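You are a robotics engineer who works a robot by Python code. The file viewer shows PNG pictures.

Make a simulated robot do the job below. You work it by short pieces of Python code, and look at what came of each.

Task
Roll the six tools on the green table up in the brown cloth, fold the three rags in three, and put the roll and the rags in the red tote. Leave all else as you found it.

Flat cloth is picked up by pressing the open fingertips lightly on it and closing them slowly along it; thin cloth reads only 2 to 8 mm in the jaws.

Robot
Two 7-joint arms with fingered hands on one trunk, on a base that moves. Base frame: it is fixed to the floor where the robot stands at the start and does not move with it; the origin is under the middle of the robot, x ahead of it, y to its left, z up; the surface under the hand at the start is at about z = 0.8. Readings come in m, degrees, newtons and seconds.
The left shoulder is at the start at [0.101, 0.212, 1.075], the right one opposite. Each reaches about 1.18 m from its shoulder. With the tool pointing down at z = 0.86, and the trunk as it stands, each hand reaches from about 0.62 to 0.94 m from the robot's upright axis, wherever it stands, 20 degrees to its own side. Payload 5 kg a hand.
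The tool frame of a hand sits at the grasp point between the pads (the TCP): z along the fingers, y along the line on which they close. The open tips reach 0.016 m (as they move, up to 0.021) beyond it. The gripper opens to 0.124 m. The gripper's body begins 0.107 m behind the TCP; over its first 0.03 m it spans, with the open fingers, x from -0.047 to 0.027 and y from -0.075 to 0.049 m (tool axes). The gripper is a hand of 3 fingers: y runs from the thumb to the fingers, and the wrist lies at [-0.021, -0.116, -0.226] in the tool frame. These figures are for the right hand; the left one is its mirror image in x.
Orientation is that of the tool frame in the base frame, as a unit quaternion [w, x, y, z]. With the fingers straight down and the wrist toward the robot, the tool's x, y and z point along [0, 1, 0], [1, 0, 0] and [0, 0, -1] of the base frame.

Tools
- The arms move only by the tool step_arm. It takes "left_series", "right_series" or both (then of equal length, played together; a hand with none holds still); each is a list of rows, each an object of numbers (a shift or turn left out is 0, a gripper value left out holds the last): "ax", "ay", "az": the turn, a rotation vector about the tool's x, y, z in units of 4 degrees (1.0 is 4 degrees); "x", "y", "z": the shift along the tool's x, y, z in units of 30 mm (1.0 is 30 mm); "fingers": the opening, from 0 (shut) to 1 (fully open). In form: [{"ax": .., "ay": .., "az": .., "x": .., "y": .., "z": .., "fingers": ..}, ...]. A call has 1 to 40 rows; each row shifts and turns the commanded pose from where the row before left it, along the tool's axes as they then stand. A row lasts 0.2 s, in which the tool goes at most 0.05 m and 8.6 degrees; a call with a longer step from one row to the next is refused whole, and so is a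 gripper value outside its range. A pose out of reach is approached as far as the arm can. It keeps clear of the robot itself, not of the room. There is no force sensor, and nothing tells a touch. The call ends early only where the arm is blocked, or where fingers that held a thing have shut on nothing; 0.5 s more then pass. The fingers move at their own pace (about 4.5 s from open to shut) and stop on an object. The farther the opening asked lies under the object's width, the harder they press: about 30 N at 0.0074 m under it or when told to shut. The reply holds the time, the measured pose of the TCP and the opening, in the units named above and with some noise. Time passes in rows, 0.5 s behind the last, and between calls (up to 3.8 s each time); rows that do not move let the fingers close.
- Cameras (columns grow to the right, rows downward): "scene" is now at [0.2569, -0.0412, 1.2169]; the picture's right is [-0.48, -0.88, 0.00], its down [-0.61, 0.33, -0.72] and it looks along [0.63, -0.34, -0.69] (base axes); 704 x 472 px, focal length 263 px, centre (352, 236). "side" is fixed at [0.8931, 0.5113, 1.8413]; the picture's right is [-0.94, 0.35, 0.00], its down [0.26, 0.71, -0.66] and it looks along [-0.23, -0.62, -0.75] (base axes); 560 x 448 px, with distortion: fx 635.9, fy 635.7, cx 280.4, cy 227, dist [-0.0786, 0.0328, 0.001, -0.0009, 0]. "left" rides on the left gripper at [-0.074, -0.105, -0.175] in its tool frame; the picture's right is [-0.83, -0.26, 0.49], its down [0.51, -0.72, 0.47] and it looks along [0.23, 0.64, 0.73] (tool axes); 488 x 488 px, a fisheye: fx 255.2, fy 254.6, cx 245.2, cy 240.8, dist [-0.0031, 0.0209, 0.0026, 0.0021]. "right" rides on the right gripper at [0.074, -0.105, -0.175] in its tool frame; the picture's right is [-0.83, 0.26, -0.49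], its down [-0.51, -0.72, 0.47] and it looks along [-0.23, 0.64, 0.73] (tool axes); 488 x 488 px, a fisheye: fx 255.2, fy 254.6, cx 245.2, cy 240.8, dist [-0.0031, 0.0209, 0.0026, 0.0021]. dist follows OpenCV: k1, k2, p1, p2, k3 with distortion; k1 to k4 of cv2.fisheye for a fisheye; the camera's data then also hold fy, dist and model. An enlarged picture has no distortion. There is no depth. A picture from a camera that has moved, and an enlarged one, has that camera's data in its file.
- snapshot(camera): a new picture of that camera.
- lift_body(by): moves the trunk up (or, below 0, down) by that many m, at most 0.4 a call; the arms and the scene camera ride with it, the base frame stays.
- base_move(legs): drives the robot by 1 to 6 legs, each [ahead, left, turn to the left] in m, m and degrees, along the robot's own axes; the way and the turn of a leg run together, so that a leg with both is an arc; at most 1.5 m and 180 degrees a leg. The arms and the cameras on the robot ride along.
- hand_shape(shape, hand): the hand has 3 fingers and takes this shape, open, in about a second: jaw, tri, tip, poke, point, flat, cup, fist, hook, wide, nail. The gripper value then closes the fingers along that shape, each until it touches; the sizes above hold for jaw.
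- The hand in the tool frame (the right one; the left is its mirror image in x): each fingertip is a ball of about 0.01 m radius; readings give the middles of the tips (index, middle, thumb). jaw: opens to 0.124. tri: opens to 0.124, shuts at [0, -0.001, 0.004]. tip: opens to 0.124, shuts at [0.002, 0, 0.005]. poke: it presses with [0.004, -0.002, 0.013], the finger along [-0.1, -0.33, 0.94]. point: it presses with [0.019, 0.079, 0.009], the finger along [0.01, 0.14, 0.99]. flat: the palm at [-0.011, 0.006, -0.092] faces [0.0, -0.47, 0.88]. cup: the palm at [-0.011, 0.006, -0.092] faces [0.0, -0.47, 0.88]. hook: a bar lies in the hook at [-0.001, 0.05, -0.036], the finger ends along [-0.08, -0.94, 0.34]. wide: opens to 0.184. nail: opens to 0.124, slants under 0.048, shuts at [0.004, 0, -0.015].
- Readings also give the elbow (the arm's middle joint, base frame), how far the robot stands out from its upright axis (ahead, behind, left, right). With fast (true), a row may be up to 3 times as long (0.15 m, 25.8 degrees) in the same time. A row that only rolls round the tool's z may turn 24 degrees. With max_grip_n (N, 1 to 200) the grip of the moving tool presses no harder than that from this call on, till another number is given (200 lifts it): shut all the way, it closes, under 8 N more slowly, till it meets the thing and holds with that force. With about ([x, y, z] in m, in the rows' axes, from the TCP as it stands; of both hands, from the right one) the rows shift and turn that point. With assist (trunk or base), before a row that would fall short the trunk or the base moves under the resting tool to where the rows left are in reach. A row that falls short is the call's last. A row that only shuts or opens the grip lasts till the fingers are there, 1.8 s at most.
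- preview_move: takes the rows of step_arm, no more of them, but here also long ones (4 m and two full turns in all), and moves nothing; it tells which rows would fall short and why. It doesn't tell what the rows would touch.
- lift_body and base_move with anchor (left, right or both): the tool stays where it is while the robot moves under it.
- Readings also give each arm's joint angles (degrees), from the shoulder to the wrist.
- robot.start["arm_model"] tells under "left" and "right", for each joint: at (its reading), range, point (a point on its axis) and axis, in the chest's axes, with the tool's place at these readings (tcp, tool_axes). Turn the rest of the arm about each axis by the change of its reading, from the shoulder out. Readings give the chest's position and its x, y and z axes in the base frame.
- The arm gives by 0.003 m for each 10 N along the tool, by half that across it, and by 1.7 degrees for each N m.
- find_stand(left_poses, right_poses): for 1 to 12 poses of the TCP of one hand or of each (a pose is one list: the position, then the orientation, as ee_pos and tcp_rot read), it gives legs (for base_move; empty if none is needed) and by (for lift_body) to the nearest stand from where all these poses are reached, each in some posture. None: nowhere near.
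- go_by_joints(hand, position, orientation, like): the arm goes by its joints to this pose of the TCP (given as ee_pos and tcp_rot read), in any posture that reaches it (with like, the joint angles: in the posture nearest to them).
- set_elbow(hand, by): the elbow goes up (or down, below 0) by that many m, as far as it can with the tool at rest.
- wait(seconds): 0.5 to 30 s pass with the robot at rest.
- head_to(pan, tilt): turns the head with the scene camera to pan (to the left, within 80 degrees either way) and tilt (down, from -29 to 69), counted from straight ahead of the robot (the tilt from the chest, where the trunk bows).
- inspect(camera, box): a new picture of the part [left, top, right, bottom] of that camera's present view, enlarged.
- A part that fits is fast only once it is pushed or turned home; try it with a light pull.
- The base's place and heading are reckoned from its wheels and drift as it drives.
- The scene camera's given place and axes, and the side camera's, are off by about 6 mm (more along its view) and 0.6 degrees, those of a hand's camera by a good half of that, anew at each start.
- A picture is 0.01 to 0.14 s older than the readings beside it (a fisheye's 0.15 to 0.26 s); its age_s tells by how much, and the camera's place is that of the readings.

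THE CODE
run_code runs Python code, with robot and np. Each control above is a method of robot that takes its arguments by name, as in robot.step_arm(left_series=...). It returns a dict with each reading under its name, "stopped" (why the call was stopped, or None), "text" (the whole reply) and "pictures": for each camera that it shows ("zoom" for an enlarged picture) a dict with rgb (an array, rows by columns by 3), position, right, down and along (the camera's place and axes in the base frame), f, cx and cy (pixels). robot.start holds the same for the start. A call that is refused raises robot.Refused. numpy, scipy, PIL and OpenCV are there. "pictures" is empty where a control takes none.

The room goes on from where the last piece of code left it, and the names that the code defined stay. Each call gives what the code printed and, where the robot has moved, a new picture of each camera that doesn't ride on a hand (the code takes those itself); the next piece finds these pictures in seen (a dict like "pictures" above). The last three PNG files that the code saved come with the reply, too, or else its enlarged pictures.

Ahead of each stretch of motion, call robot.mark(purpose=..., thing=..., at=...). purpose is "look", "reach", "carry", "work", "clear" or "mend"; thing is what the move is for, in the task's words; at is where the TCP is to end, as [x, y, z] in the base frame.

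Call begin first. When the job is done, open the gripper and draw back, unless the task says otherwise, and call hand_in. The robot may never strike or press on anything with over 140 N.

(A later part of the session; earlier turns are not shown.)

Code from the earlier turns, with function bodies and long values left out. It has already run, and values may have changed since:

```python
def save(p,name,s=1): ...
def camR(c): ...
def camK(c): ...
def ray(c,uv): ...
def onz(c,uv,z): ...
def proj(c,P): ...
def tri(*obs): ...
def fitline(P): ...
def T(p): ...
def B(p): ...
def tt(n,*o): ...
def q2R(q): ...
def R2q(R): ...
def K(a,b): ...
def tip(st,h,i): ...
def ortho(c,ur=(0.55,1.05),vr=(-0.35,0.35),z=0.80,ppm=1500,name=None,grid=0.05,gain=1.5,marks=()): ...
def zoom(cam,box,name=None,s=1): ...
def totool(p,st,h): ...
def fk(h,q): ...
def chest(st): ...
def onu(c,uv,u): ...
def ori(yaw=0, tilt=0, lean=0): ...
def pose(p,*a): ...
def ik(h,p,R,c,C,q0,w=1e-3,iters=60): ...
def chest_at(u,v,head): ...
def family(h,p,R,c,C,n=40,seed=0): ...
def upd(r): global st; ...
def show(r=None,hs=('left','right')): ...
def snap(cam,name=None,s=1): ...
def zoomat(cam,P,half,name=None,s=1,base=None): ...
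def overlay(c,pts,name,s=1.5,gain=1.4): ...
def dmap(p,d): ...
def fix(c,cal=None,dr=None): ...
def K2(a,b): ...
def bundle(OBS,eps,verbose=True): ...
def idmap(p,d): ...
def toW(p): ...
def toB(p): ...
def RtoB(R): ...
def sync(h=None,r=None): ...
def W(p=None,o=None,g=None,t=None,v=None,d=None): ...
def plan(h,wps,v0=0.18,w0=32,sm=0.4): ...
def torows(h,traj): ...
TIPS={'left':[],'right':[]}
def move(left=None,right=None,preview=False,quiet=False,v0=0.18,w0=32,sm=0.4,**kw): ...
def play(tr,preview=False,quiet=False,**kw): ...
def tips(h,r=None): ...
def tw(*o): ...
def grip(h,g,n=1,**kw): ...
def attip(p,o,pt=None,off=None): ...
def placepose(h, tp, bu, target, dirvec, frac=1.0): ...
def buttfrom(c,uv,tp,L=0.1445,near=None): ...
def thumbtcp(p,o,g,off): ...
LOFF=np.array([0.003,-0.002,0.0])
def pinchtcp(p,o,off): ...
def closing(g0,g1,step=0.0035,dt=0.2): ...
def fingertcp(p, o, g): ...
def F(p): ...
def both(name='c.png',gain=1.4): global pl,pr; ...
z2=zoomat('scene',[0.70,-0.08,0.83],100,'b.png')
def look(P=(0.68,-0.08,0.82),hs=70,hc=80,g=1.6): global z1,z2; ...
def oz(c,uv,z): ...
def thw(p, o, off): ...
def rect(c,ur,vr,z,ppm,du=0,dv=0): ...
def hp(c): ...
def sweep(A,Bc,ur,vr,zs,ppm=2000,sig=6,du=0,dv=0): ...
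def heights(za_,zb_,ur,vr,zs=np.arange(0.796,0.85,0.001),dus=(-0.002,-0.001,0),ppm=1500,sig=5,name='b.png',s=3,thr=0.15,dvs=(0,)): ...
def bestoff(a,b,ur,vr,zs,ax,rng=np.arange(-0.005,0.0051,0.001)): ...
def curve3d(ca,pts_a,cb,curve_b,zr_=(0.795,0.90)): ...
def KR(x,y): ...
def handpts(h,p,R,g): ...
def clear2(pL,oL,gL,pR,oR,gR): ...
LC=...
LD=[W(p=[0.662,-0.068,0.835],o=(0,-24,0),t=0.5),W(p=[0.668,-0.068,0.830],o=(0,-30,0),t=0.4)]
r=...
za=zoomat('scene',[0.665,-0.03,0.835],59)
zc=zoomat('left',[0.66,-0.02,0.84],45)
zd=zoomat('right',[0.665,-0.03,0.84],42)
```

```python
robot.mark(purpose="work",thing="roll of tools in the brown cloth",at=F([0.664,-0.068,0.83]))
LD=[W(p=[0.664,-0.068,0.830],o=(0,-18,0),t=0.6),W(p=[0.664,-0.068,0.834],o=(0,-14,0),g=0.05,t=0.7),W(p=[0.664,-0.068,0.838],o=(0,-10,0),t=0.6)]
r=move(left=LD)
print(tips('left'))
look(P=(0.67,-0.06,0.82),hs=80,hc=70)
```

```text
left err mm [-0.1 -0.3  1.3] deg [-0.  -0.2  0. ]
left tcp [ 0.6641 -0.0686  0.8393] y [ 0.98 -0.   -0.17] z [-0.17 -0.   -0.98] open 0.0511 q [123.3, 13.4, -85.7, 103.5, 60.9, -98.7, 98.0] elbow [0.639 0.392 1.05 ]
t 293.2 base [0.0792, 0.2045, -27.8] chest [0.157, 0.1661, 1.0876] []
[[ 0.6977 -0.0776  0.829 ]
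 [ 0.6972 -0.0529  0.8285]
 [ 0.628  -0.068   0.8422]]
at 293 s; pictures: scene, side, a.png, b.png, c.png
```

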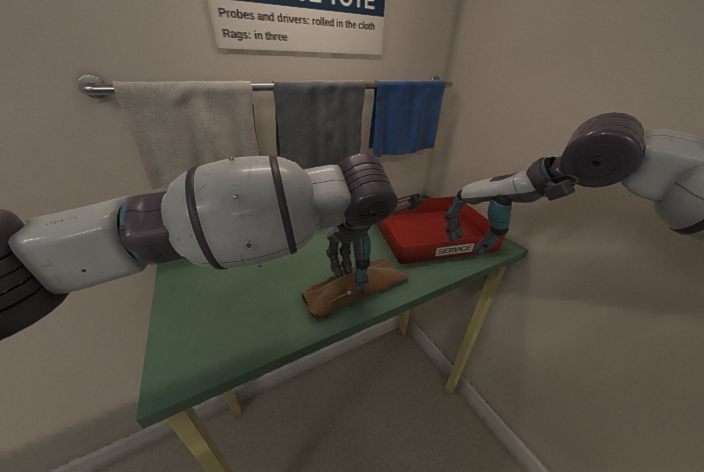

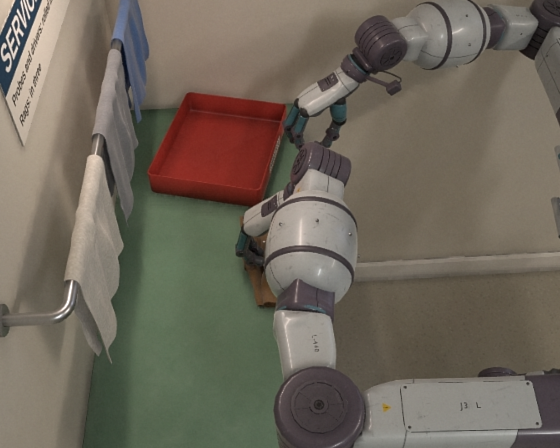

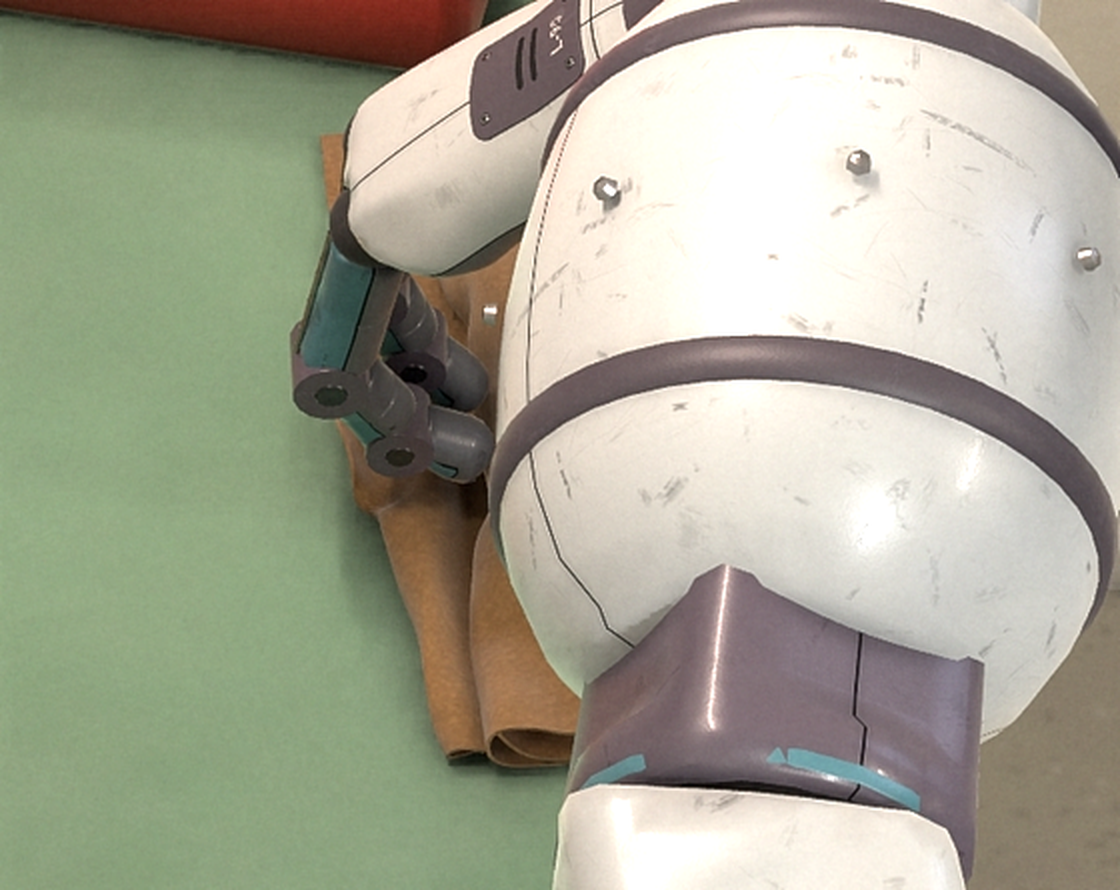

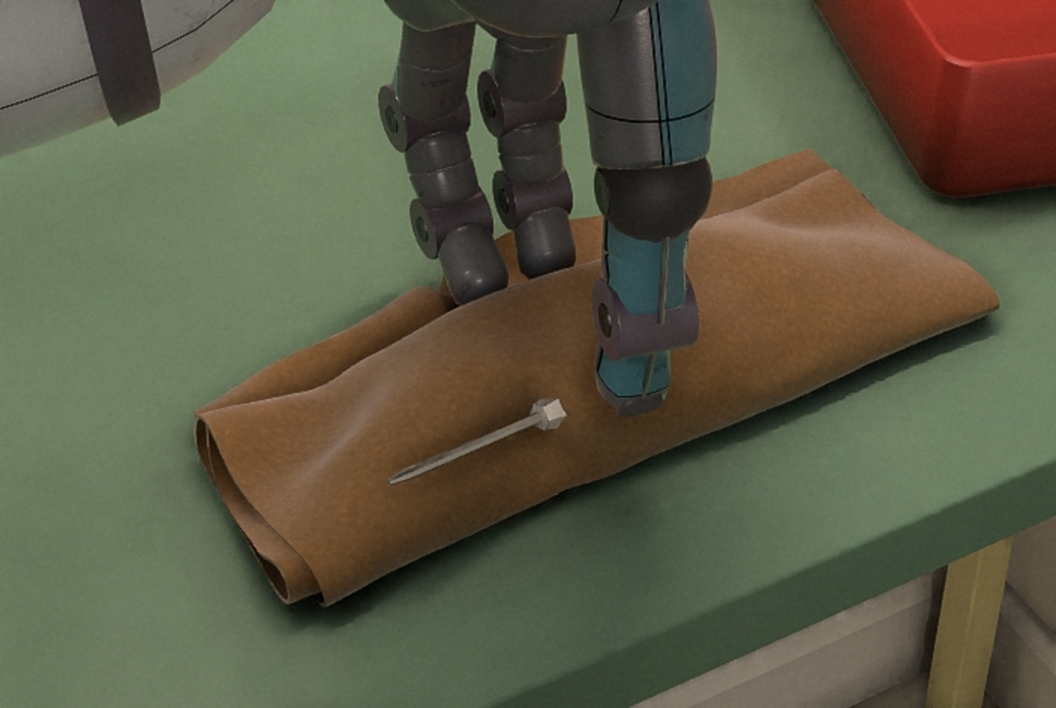

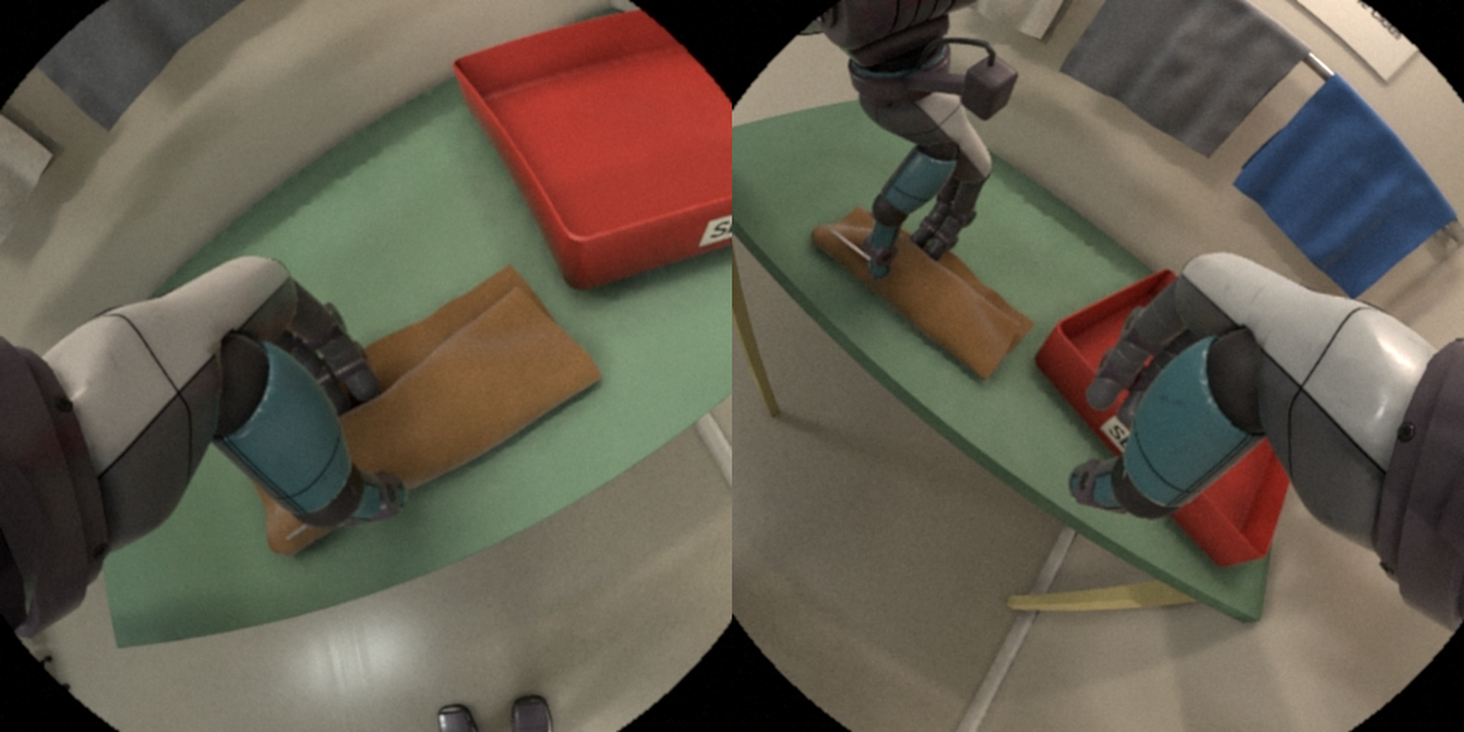

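```python
za=zoomat('scene',[0.645,-0.02,0.82],59); save(np.clip(za['rgb']*1.9,0,255).astype(np.uint8),'a.png',1.6)
zc=zoomat('left',[0.64,0.0,0.82],42); zd=zoomat('right',[0.645,-0.02,0.82],41)
save(np.clip(np.hstack([zc['rgb'],zd['rgb']])*2.0,0,255).astype(np.uint8),'b.png',1.5)
a=ortho(z2,(0.58,0.78),(-0.24,0.08),z=0.81,ppm=3000,gain=1.8,grid=0.02,name='c.png')
```

```text
at 293 s; pictures: a.png, b.png, c.png
```

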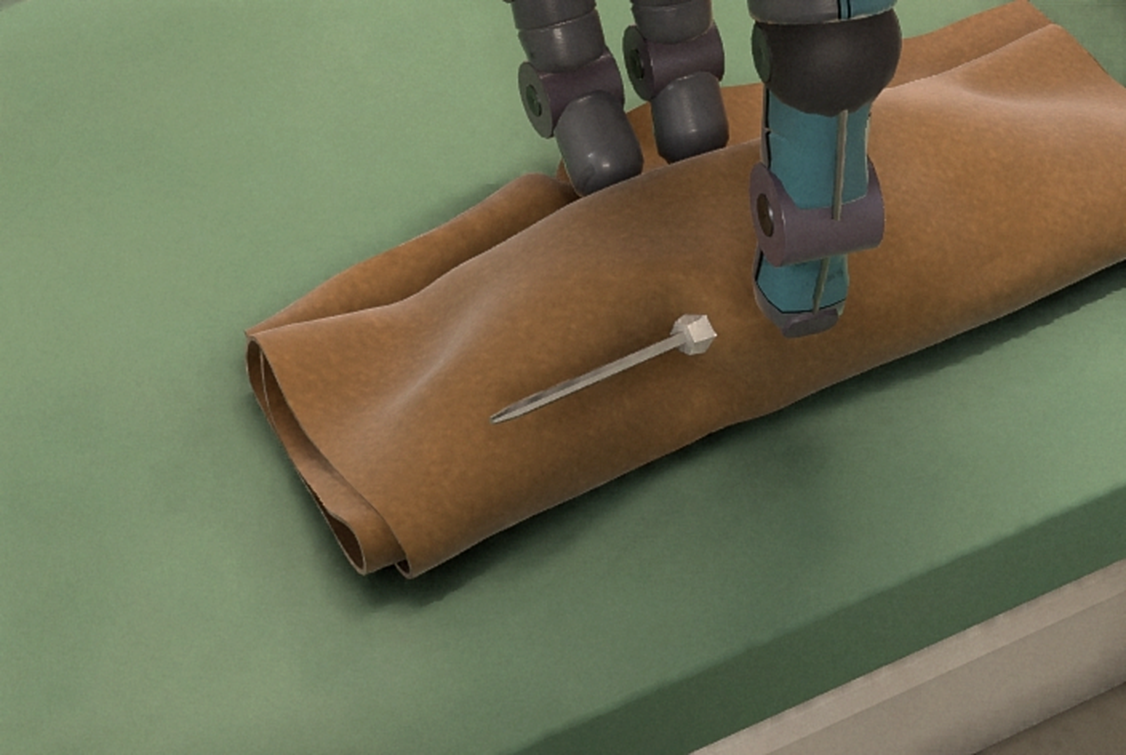

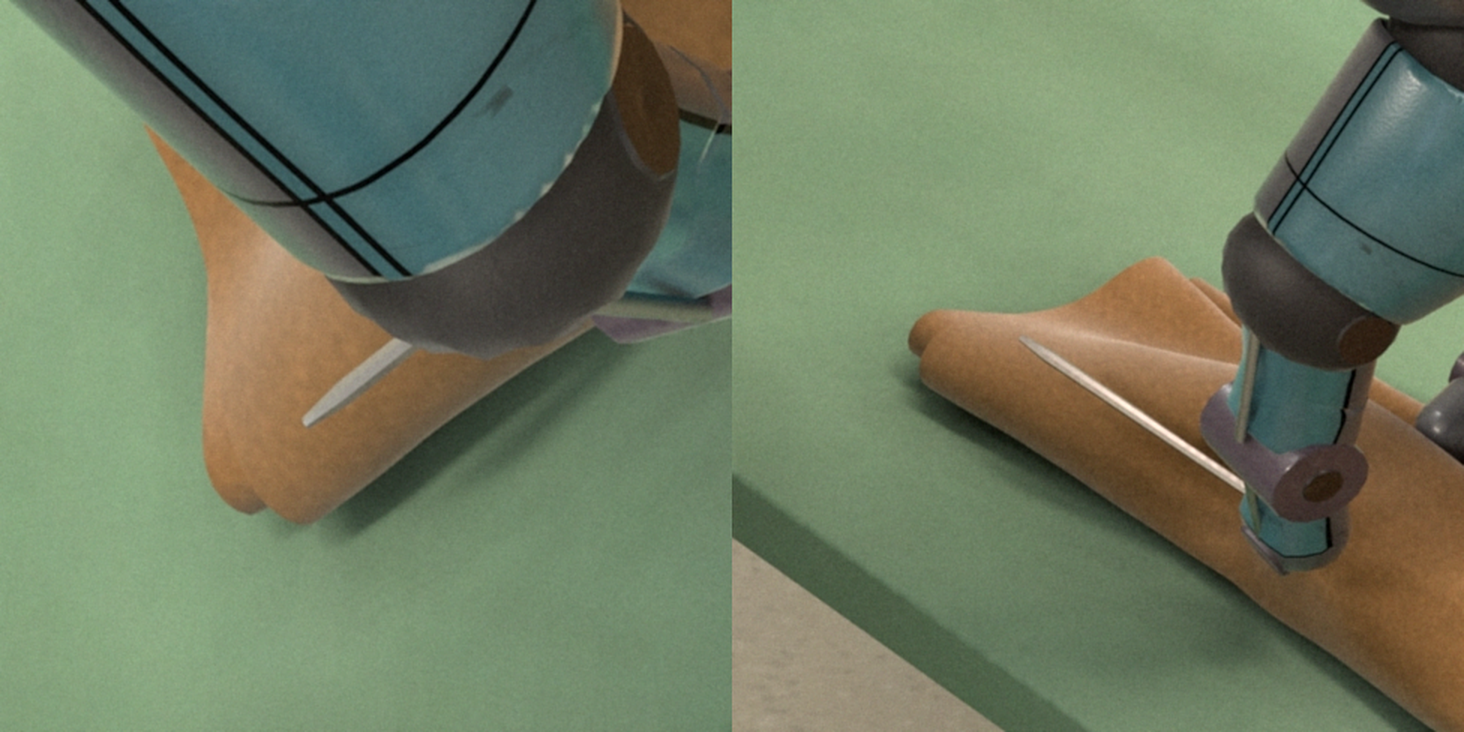

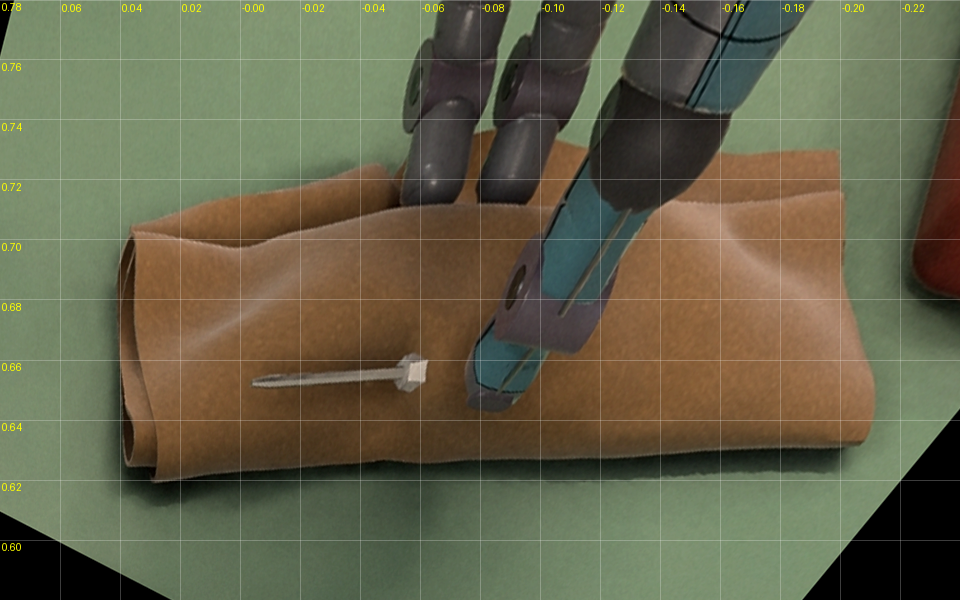

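```python
print('tip',tw((za,(492/1.6,420/1.6)),(zc,K(305,423)),(zd,KR(1020,340))))
print('tip s+r',tw((za,(492/1.6,420/1.6)),(zd,KR(1020,340))))
print('tip s+l',tw((za,(492/1.6,420/1.6)),(zc,K(305,423))))
sh=np.array([KR(1020,340),KR(1245,488),KR(1320,537)])
print(curve3d(za,np.array([(550,396),(620,366),(680,340)])/1.6,zd,sh))
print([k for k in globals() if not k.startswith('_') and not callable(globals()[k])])
for h in TIPS:
    for s,g,t in TIPS[h]:
        if s!='jaw': print(h,s,g,t)
```

```text
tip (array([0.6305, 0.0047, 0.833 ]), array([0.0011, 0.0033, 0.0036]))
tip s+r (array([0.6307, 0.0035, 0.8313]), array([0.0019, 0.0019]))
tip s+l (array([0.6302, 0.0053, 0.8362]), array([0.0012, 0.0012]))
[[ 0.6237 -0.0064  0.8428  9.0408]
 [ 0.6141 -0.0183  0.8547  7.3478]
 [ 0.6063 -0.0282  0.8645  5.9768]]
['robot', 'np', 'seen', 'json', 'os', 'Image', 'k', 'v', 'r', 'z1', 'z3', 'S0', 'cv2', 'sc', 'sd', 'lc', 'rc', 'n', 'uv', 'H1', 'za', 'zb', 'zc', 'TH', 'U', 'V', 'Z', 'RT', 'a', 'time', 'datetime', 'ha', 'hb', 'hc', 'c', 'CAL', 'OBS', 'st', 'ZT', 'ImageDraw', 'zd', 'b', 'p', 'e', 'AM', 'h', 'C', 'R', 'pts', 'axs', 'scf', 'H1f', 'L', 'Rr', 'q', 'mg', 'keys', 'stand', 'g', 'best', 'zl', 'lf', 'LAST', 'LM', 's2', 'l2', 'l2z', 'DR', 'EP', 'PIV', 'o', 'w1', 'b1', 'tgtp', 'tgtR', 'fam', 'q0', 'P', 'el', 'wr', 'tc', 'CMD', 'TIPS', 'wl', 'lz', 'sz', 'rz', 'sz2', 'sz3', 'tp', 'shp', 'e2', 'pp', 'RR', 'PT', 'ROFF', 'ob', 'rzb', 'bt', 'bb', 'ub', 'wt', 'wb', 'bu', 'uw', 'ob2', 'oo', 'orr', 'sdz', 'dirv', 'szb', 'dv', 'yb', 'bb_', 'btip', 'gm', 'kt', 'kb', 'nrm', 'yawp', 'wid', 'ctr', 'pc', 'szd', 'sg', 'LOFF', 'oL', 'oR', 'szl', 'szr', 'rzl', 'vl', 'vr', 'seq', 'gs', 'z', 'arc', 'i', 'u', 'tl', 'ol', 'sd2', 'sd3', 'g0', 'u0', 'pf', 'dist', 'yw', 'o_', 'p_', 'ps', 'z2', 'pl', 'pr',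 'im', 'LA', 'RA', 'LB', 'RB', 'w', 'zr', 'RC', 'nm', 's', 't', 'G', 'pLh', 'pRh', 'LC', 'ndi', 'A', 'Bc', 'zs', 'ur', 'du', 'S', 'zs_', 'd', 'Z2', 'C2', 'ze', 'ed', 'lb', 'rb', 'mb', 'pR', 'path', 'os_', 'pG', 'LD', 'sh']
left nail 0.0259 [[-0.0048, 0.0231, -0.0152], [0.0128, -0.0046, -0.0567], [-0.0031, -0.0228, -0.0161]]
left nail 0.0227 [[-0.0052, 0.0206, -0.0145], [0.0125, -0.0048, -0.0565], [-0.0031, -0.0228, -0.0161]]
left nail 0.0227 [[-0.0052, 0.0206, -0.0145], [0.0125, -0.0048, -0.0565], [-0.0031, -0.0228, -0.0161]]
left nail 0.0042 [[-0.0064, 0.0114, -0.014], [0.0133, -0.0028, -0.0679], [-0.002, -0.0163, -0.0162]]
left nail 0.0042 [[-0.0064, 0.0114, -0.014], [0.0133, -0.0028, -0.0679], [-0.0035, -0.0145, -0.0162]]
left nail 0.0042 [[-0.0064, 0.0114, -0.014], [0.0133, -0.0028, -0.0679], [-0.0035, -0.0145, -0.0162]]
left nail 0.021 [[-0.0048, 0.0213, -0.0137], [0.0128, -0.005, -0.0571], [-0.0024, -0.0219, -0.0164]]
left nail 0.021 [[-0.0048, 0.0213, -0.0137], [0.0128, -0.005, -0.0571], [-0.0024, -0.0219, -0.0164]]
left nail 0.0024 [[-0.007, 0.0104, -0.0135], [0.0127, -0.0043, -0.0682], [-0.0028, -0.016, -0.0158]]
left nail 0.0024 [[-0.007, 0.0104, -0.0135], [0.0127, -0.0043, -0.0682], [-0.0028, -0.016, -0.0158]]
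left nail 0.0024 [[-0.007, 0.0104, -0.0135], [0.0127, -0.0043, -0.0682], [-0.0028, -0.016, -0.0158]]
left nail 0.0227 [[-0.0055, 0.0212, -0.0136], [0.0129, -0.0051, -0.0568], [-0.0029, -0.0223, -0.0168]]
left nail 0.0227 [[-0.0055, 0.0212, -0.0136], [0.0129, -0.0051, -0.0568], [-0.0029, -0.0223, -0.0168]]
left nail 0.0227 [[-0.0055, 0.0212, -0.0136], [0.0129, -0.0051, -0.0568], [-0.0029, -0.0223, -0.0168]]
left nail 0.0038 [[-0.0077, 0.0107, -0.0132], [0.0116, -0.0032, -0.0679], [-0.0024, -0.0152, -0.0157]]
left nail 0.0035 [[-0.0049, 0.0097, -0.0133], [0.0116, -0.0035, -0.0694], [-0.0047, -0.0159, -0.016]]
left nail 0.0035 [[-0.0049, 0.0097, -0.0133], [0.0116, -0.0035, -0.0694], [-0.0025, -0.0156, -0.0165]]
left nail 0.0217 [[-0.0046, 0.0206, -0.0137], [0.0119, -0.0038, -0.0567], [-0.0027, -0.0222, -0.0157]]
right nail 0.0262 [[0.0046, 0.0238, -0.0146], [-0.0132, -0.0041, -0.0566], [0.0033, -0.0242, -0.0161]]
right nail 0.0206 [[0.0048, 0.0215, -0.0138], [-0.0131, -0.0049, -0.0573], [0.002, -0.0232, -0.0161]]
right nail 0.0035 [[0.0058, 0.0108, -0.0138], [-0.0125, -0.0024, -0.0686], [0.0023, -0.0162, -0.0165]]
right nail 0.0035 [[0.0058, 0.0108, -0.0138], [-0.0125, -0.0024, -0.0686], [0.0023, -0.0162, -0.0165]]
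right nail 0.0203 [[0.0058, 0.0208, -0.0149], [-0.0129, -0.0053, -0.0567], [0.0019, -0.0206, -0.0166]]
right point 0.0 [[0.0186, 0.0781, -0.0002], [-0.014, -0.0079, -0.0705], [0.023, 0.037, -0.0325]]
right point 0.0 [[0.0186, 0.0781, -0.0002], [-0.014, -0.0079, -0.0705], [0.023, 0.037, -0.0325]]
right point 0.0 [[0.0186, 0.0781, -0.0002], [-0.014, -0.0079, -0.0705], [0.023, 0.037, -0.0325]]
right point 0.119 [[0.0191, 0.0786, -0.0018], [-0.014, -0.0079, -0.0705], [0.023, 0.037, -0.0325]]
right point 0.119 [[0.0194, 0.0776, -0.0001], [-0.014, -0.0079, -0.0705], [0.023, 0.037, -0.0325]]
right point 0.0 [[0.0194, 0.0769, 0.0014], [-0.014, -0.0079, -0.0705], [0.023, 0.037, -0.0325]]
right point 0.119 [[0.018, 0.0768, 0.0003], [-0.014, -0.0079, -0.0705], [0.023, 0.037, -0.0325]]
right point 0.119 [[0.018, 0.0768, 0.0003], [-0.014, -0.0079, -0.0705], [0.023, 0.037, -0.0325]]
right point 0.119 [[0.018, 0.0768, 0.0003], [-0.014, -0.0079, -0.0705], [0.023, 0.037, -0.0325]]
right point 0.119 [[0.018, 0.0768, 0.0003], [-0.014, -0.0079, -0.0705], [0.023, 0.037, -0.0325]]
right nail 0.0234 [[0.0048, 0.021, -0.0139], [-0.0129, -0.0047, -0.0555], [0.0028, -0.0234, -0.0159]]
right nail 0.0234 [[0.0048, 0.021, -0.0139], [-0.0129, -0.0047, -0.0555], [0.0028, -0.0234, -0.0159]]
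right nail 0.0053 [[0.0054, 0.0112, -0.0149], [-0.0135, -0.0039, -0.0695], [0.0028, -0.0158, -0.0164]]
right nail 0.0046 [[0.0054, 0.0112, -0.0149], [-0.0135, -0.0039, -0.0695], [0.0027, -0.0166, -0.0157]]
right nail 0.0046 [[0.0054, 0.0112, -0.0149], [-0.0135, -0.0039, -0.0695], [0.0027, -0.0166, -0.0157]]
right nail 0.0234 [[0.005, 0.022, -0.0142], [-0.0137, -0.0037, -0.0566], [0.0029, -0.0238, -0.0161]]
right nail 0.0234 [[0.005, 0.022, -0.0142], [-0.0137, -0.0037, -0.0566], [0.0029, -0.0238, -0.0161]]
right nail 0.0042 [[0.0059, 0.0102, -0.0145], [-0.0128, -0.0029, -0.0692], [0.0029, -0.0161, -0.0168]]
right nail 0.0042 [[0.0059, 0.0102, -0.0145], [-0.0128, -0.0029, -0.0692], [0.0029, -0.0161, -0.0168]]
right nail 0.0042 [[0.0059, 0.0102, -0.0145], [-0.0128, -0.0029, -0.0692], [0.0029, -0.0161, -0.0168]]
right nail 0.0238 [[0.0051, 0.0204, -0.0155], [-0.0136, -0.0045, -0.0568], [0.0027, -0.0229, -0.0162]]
at 293 s; pictures: none, as the robot has not moved
```

```python
oL=(0,4,0); G=0.085
robot.mark(purpose="work",thing="roll of tools in the brown cloth",at=F(thumbtcp([0.72,-0.088,0.84],oL,G,LOFF)))
LC=[W(p=[0.666,-0.07,0.86],o=(0,-5,0),g=G,t=0.6),W(p=thumbtcp([0.632,-0.090,0.868],oL,G,LOFF),o=oL,t=0.9)]
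r=move(left=LC)
print(tips('left'))
P=[0.67,-0.08,0.82]
zl=zoomat('left',[0.67,-0.12,0.82],90); zr=zoomat('right',P,65); zs_=zoomat('scene',P,62)
save(np.clip(zs_['rgb']*1.9,0,255).astype(np.uint8),'a.png',1.6)
save(np.clip(np.hstack([zl['rgb'],zr['rgb']])*1.9,0,255).astype(np.uint8),'b.png',1.5)
ur=(0.60,0.76); vr=(-0.22,0.06)
d=bestoff(zs_,zr,ur,vr,np.arange(0.79,0.85,0.002),'du',rng=np.arange(-0.01,0.0011,0.001)); print(d)
Z2,C2=heights(zs_,zr,ur,vr,zs=np.arange(0.79,0.85,0.001),dus=(d-0.001,d,d+0.001),ppm=1300,name='c.png',thr=0.1)
```

```text
left err mm [-0.6 -0.6  1.8] deg [ 0.3 -0.  -0.1]
left tcp [ 0.6817 -0.0889  0.877 ] y [ 1.   -0.    0.06] z [ 0.06 -0.   -1.  ] open 0.0819 q [128.0, 10.4, -88.9, 105.1, 51.8, -101.0, 101.5] elbow [0.638 0.367 1.086]
t 295.5 base [0.0792, 0.2045, -27.8] chest [0.1574, 0.1664, 1.0867] []
[[ 0.7338 -0.0981  0.8759]
 [ 0.7341 -0.0726  0.8752]
 [ 0.629  -0.0884  0.8711]]
[0.26 0.28 0.33 0.41 0.47 0.49 0.46 0.42 0.38 0.34 0.31 0.28]
-0.0050000000000000044
at 296 s; pictures: scene, side, a.png, b.png, c.png
```

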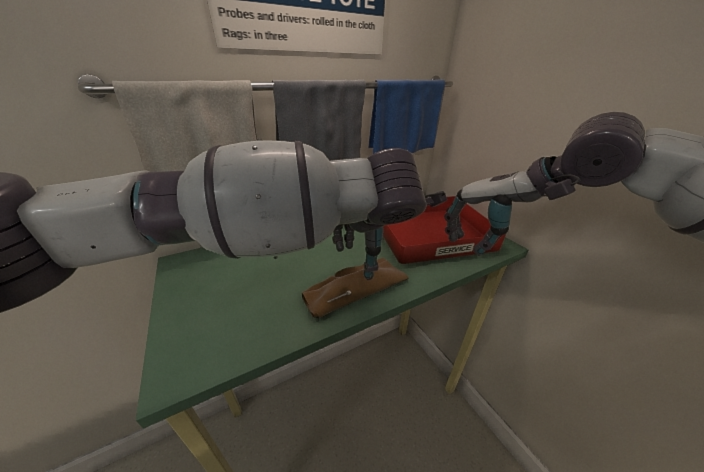

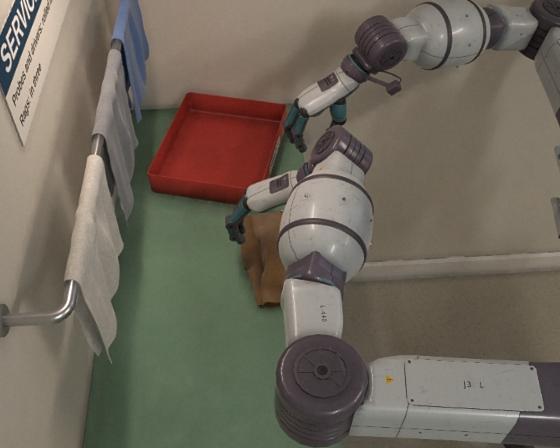

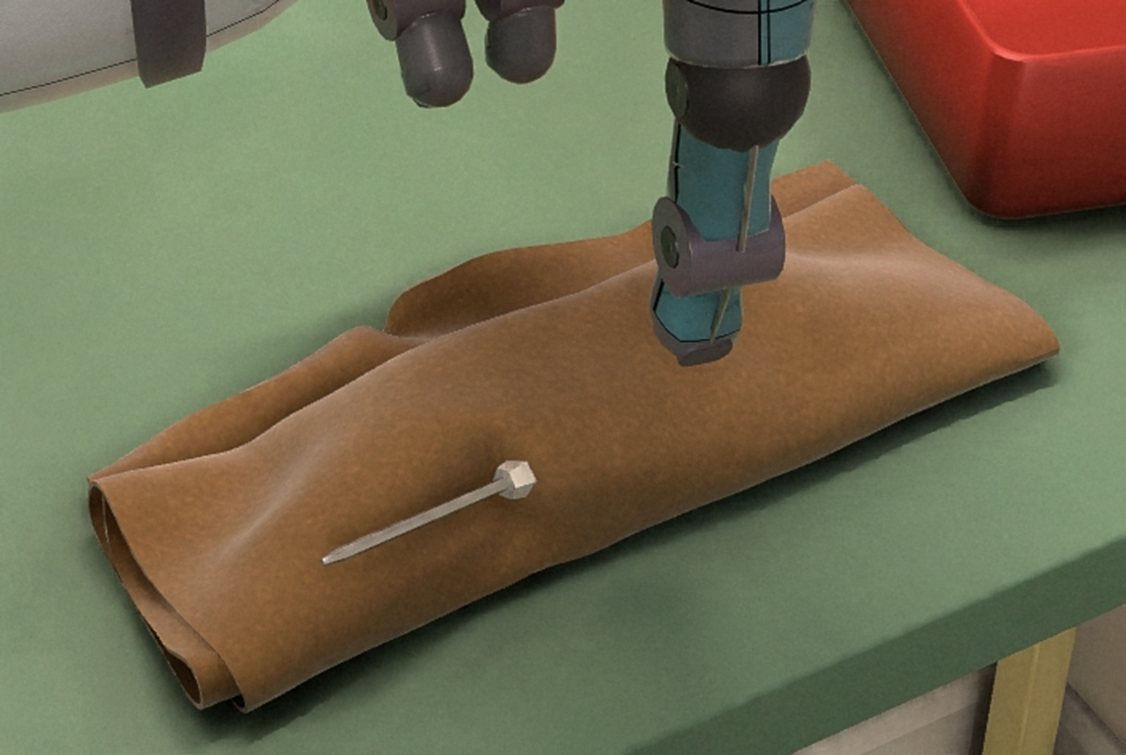

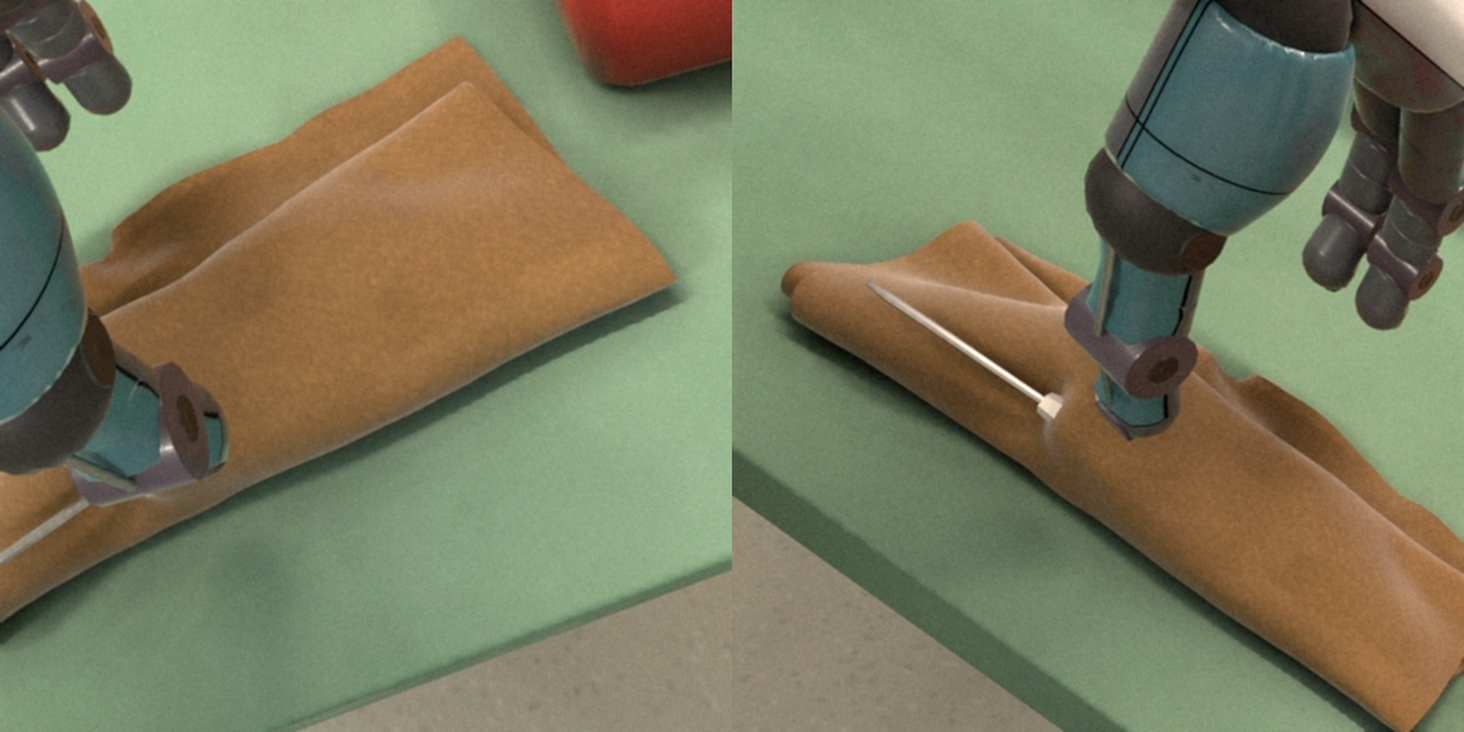

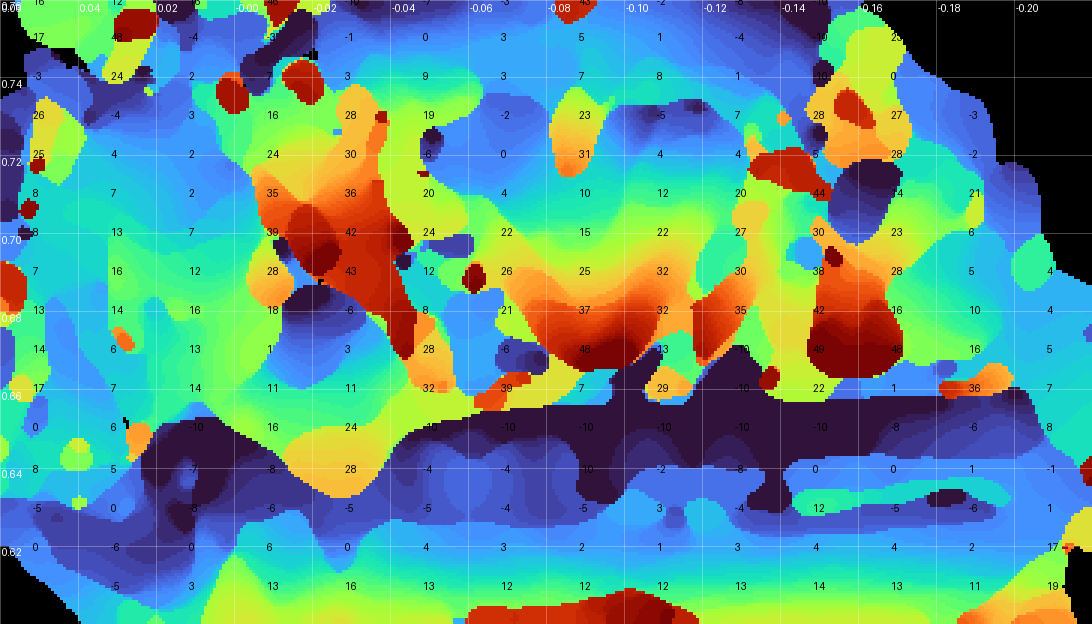

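```python
print('tip',tw((zs_,(323/1.6,561/1.6)),(zr,KR(868,284))),'root',tw((zs_,(500/1.6,487/1.6)),(zr,KR(1041,401))))
ur=(0.60,0.76); vr=(-0.22,-0.04)
d=bestoff(zs_,zl,ur,vr,np.arange(0.79,0.85,0.002),'dv'); print(d)
Z2,C2=heights(zs_,zl,ur,vr,zs=np.arange(0.79,0.85,0.001),dus=(0,),dvs=(d-0.001,d,d+0.001),ppm=1300,name='a.png',thr=0.1)
d=bestoff(zl,zr,ur,vr,np.arange(0.79,0.85,0.002),'du',rng=np.arange(-0.008,0.0031,0.001)); print(d)
Z2,C2=heights(zl,zr,ur,vr,zs=np.arange(0.785,0.85,0.001),dus=(d-0.001,d,d+0.001),ppm=1300,name='b.png',thr=0.1)
zd=zoomat('side',[0.69,-0.08,0.82],60); save(np.clip(zd['rgb']*1.8,0,255).astype(np.uint8),'c.png',2)
```

```text
tip (array([0.6312, 0.0033, 0.8312]), array([0.0018, 0.0018])) root (array([ 0.6441, -0.048 ,  0.8195]), array([0.0018, 0.0018]))
[0.39 0.39 0.39 0.39 0.39 0.4  0.4  0.4  0.4  0.41 0.42]
0.005
[0.41 0.42 0.42 0.42 0.41 0.4  0.39 0.36 0.31 0.3  0.28 0.27]
-0.006
at 296 s; pictures: a.png, b.png, c.png
```

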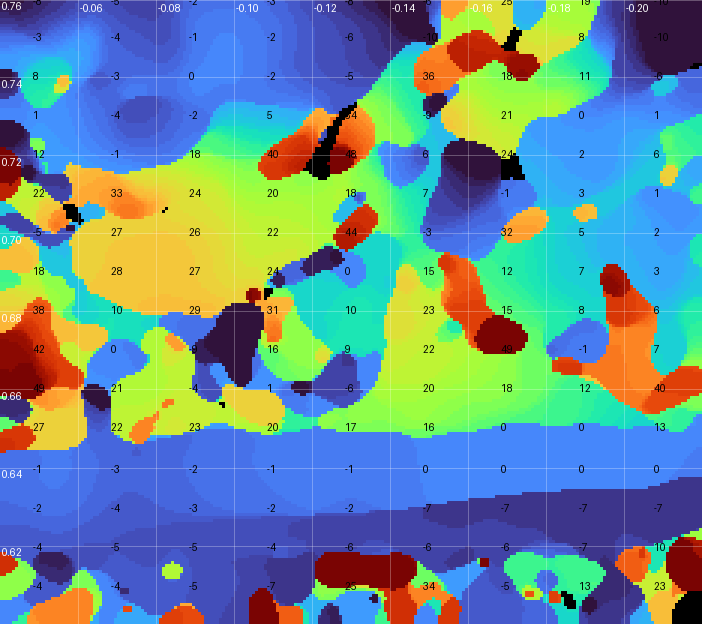

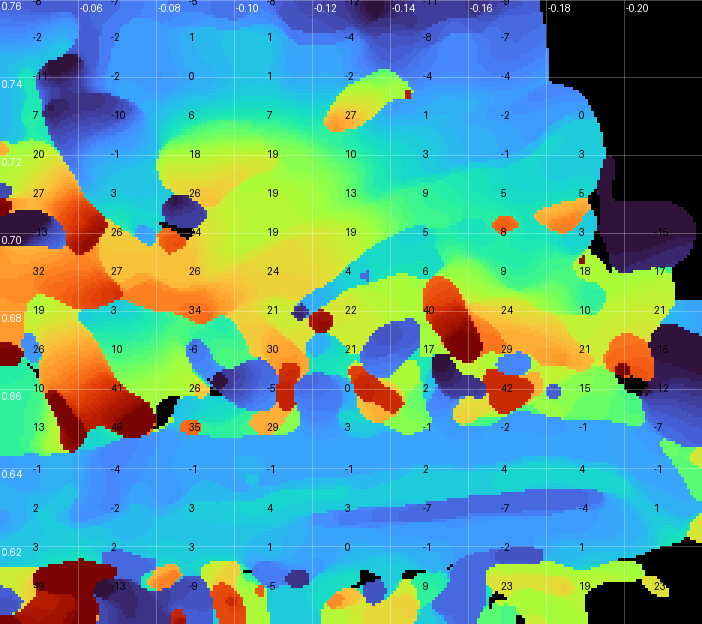

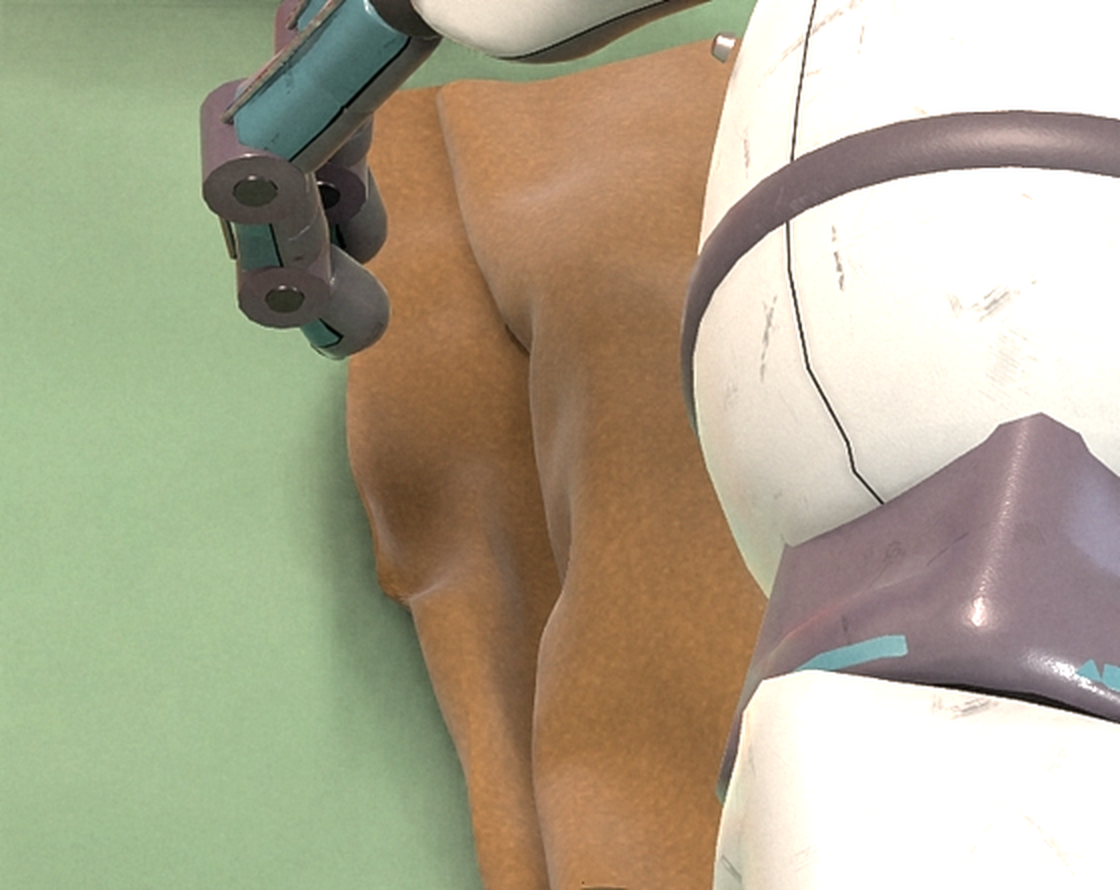

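```python
oL=(0,2,0); G=0.085
LC=[W(p=thumbtcp([0.648,-0.085,0.848],oL,G,LOFF),o=oL,t=0.5),W(p=thumbtcp([0.652,-0.085,0.8375],oL,G,LOFF),t=0.5),W(p=thumbtcp([0.70,-0.085,0.8375],oL,G,LOFF),t=1.2)]
r=move(left=LC)
print(tips('left'))
look(P=(0.69,-0.08,0.82),hs=70,hc=70)
```

```text
left err mm [-0.3 -0.8  1.4] deg [0.1 0.  0. ]
left tcp [ 0.7502 -0.0842  0.8443] y [ 1.   -0.    0.03] z [ 0.03  0.   -1.  ] open 0.0823 q [125.9, 12.0, -90.3, 97.0, 50.4, -93.5, 95.0] elbow [0.638 0.38  1.069]
t 298.5 base [0.0792, 0.2045, -27.8] chest [0.1572, 0.1665, 1.0878] []
[[ 0.8022 -0.0934  0.8415]
 [ 0.8025 -0.0679  0.8408]
 [ 0.6974 -0.0834  0.8401]]
at 299 s; pictures: scene, side, a.png, b.png, c.png
```

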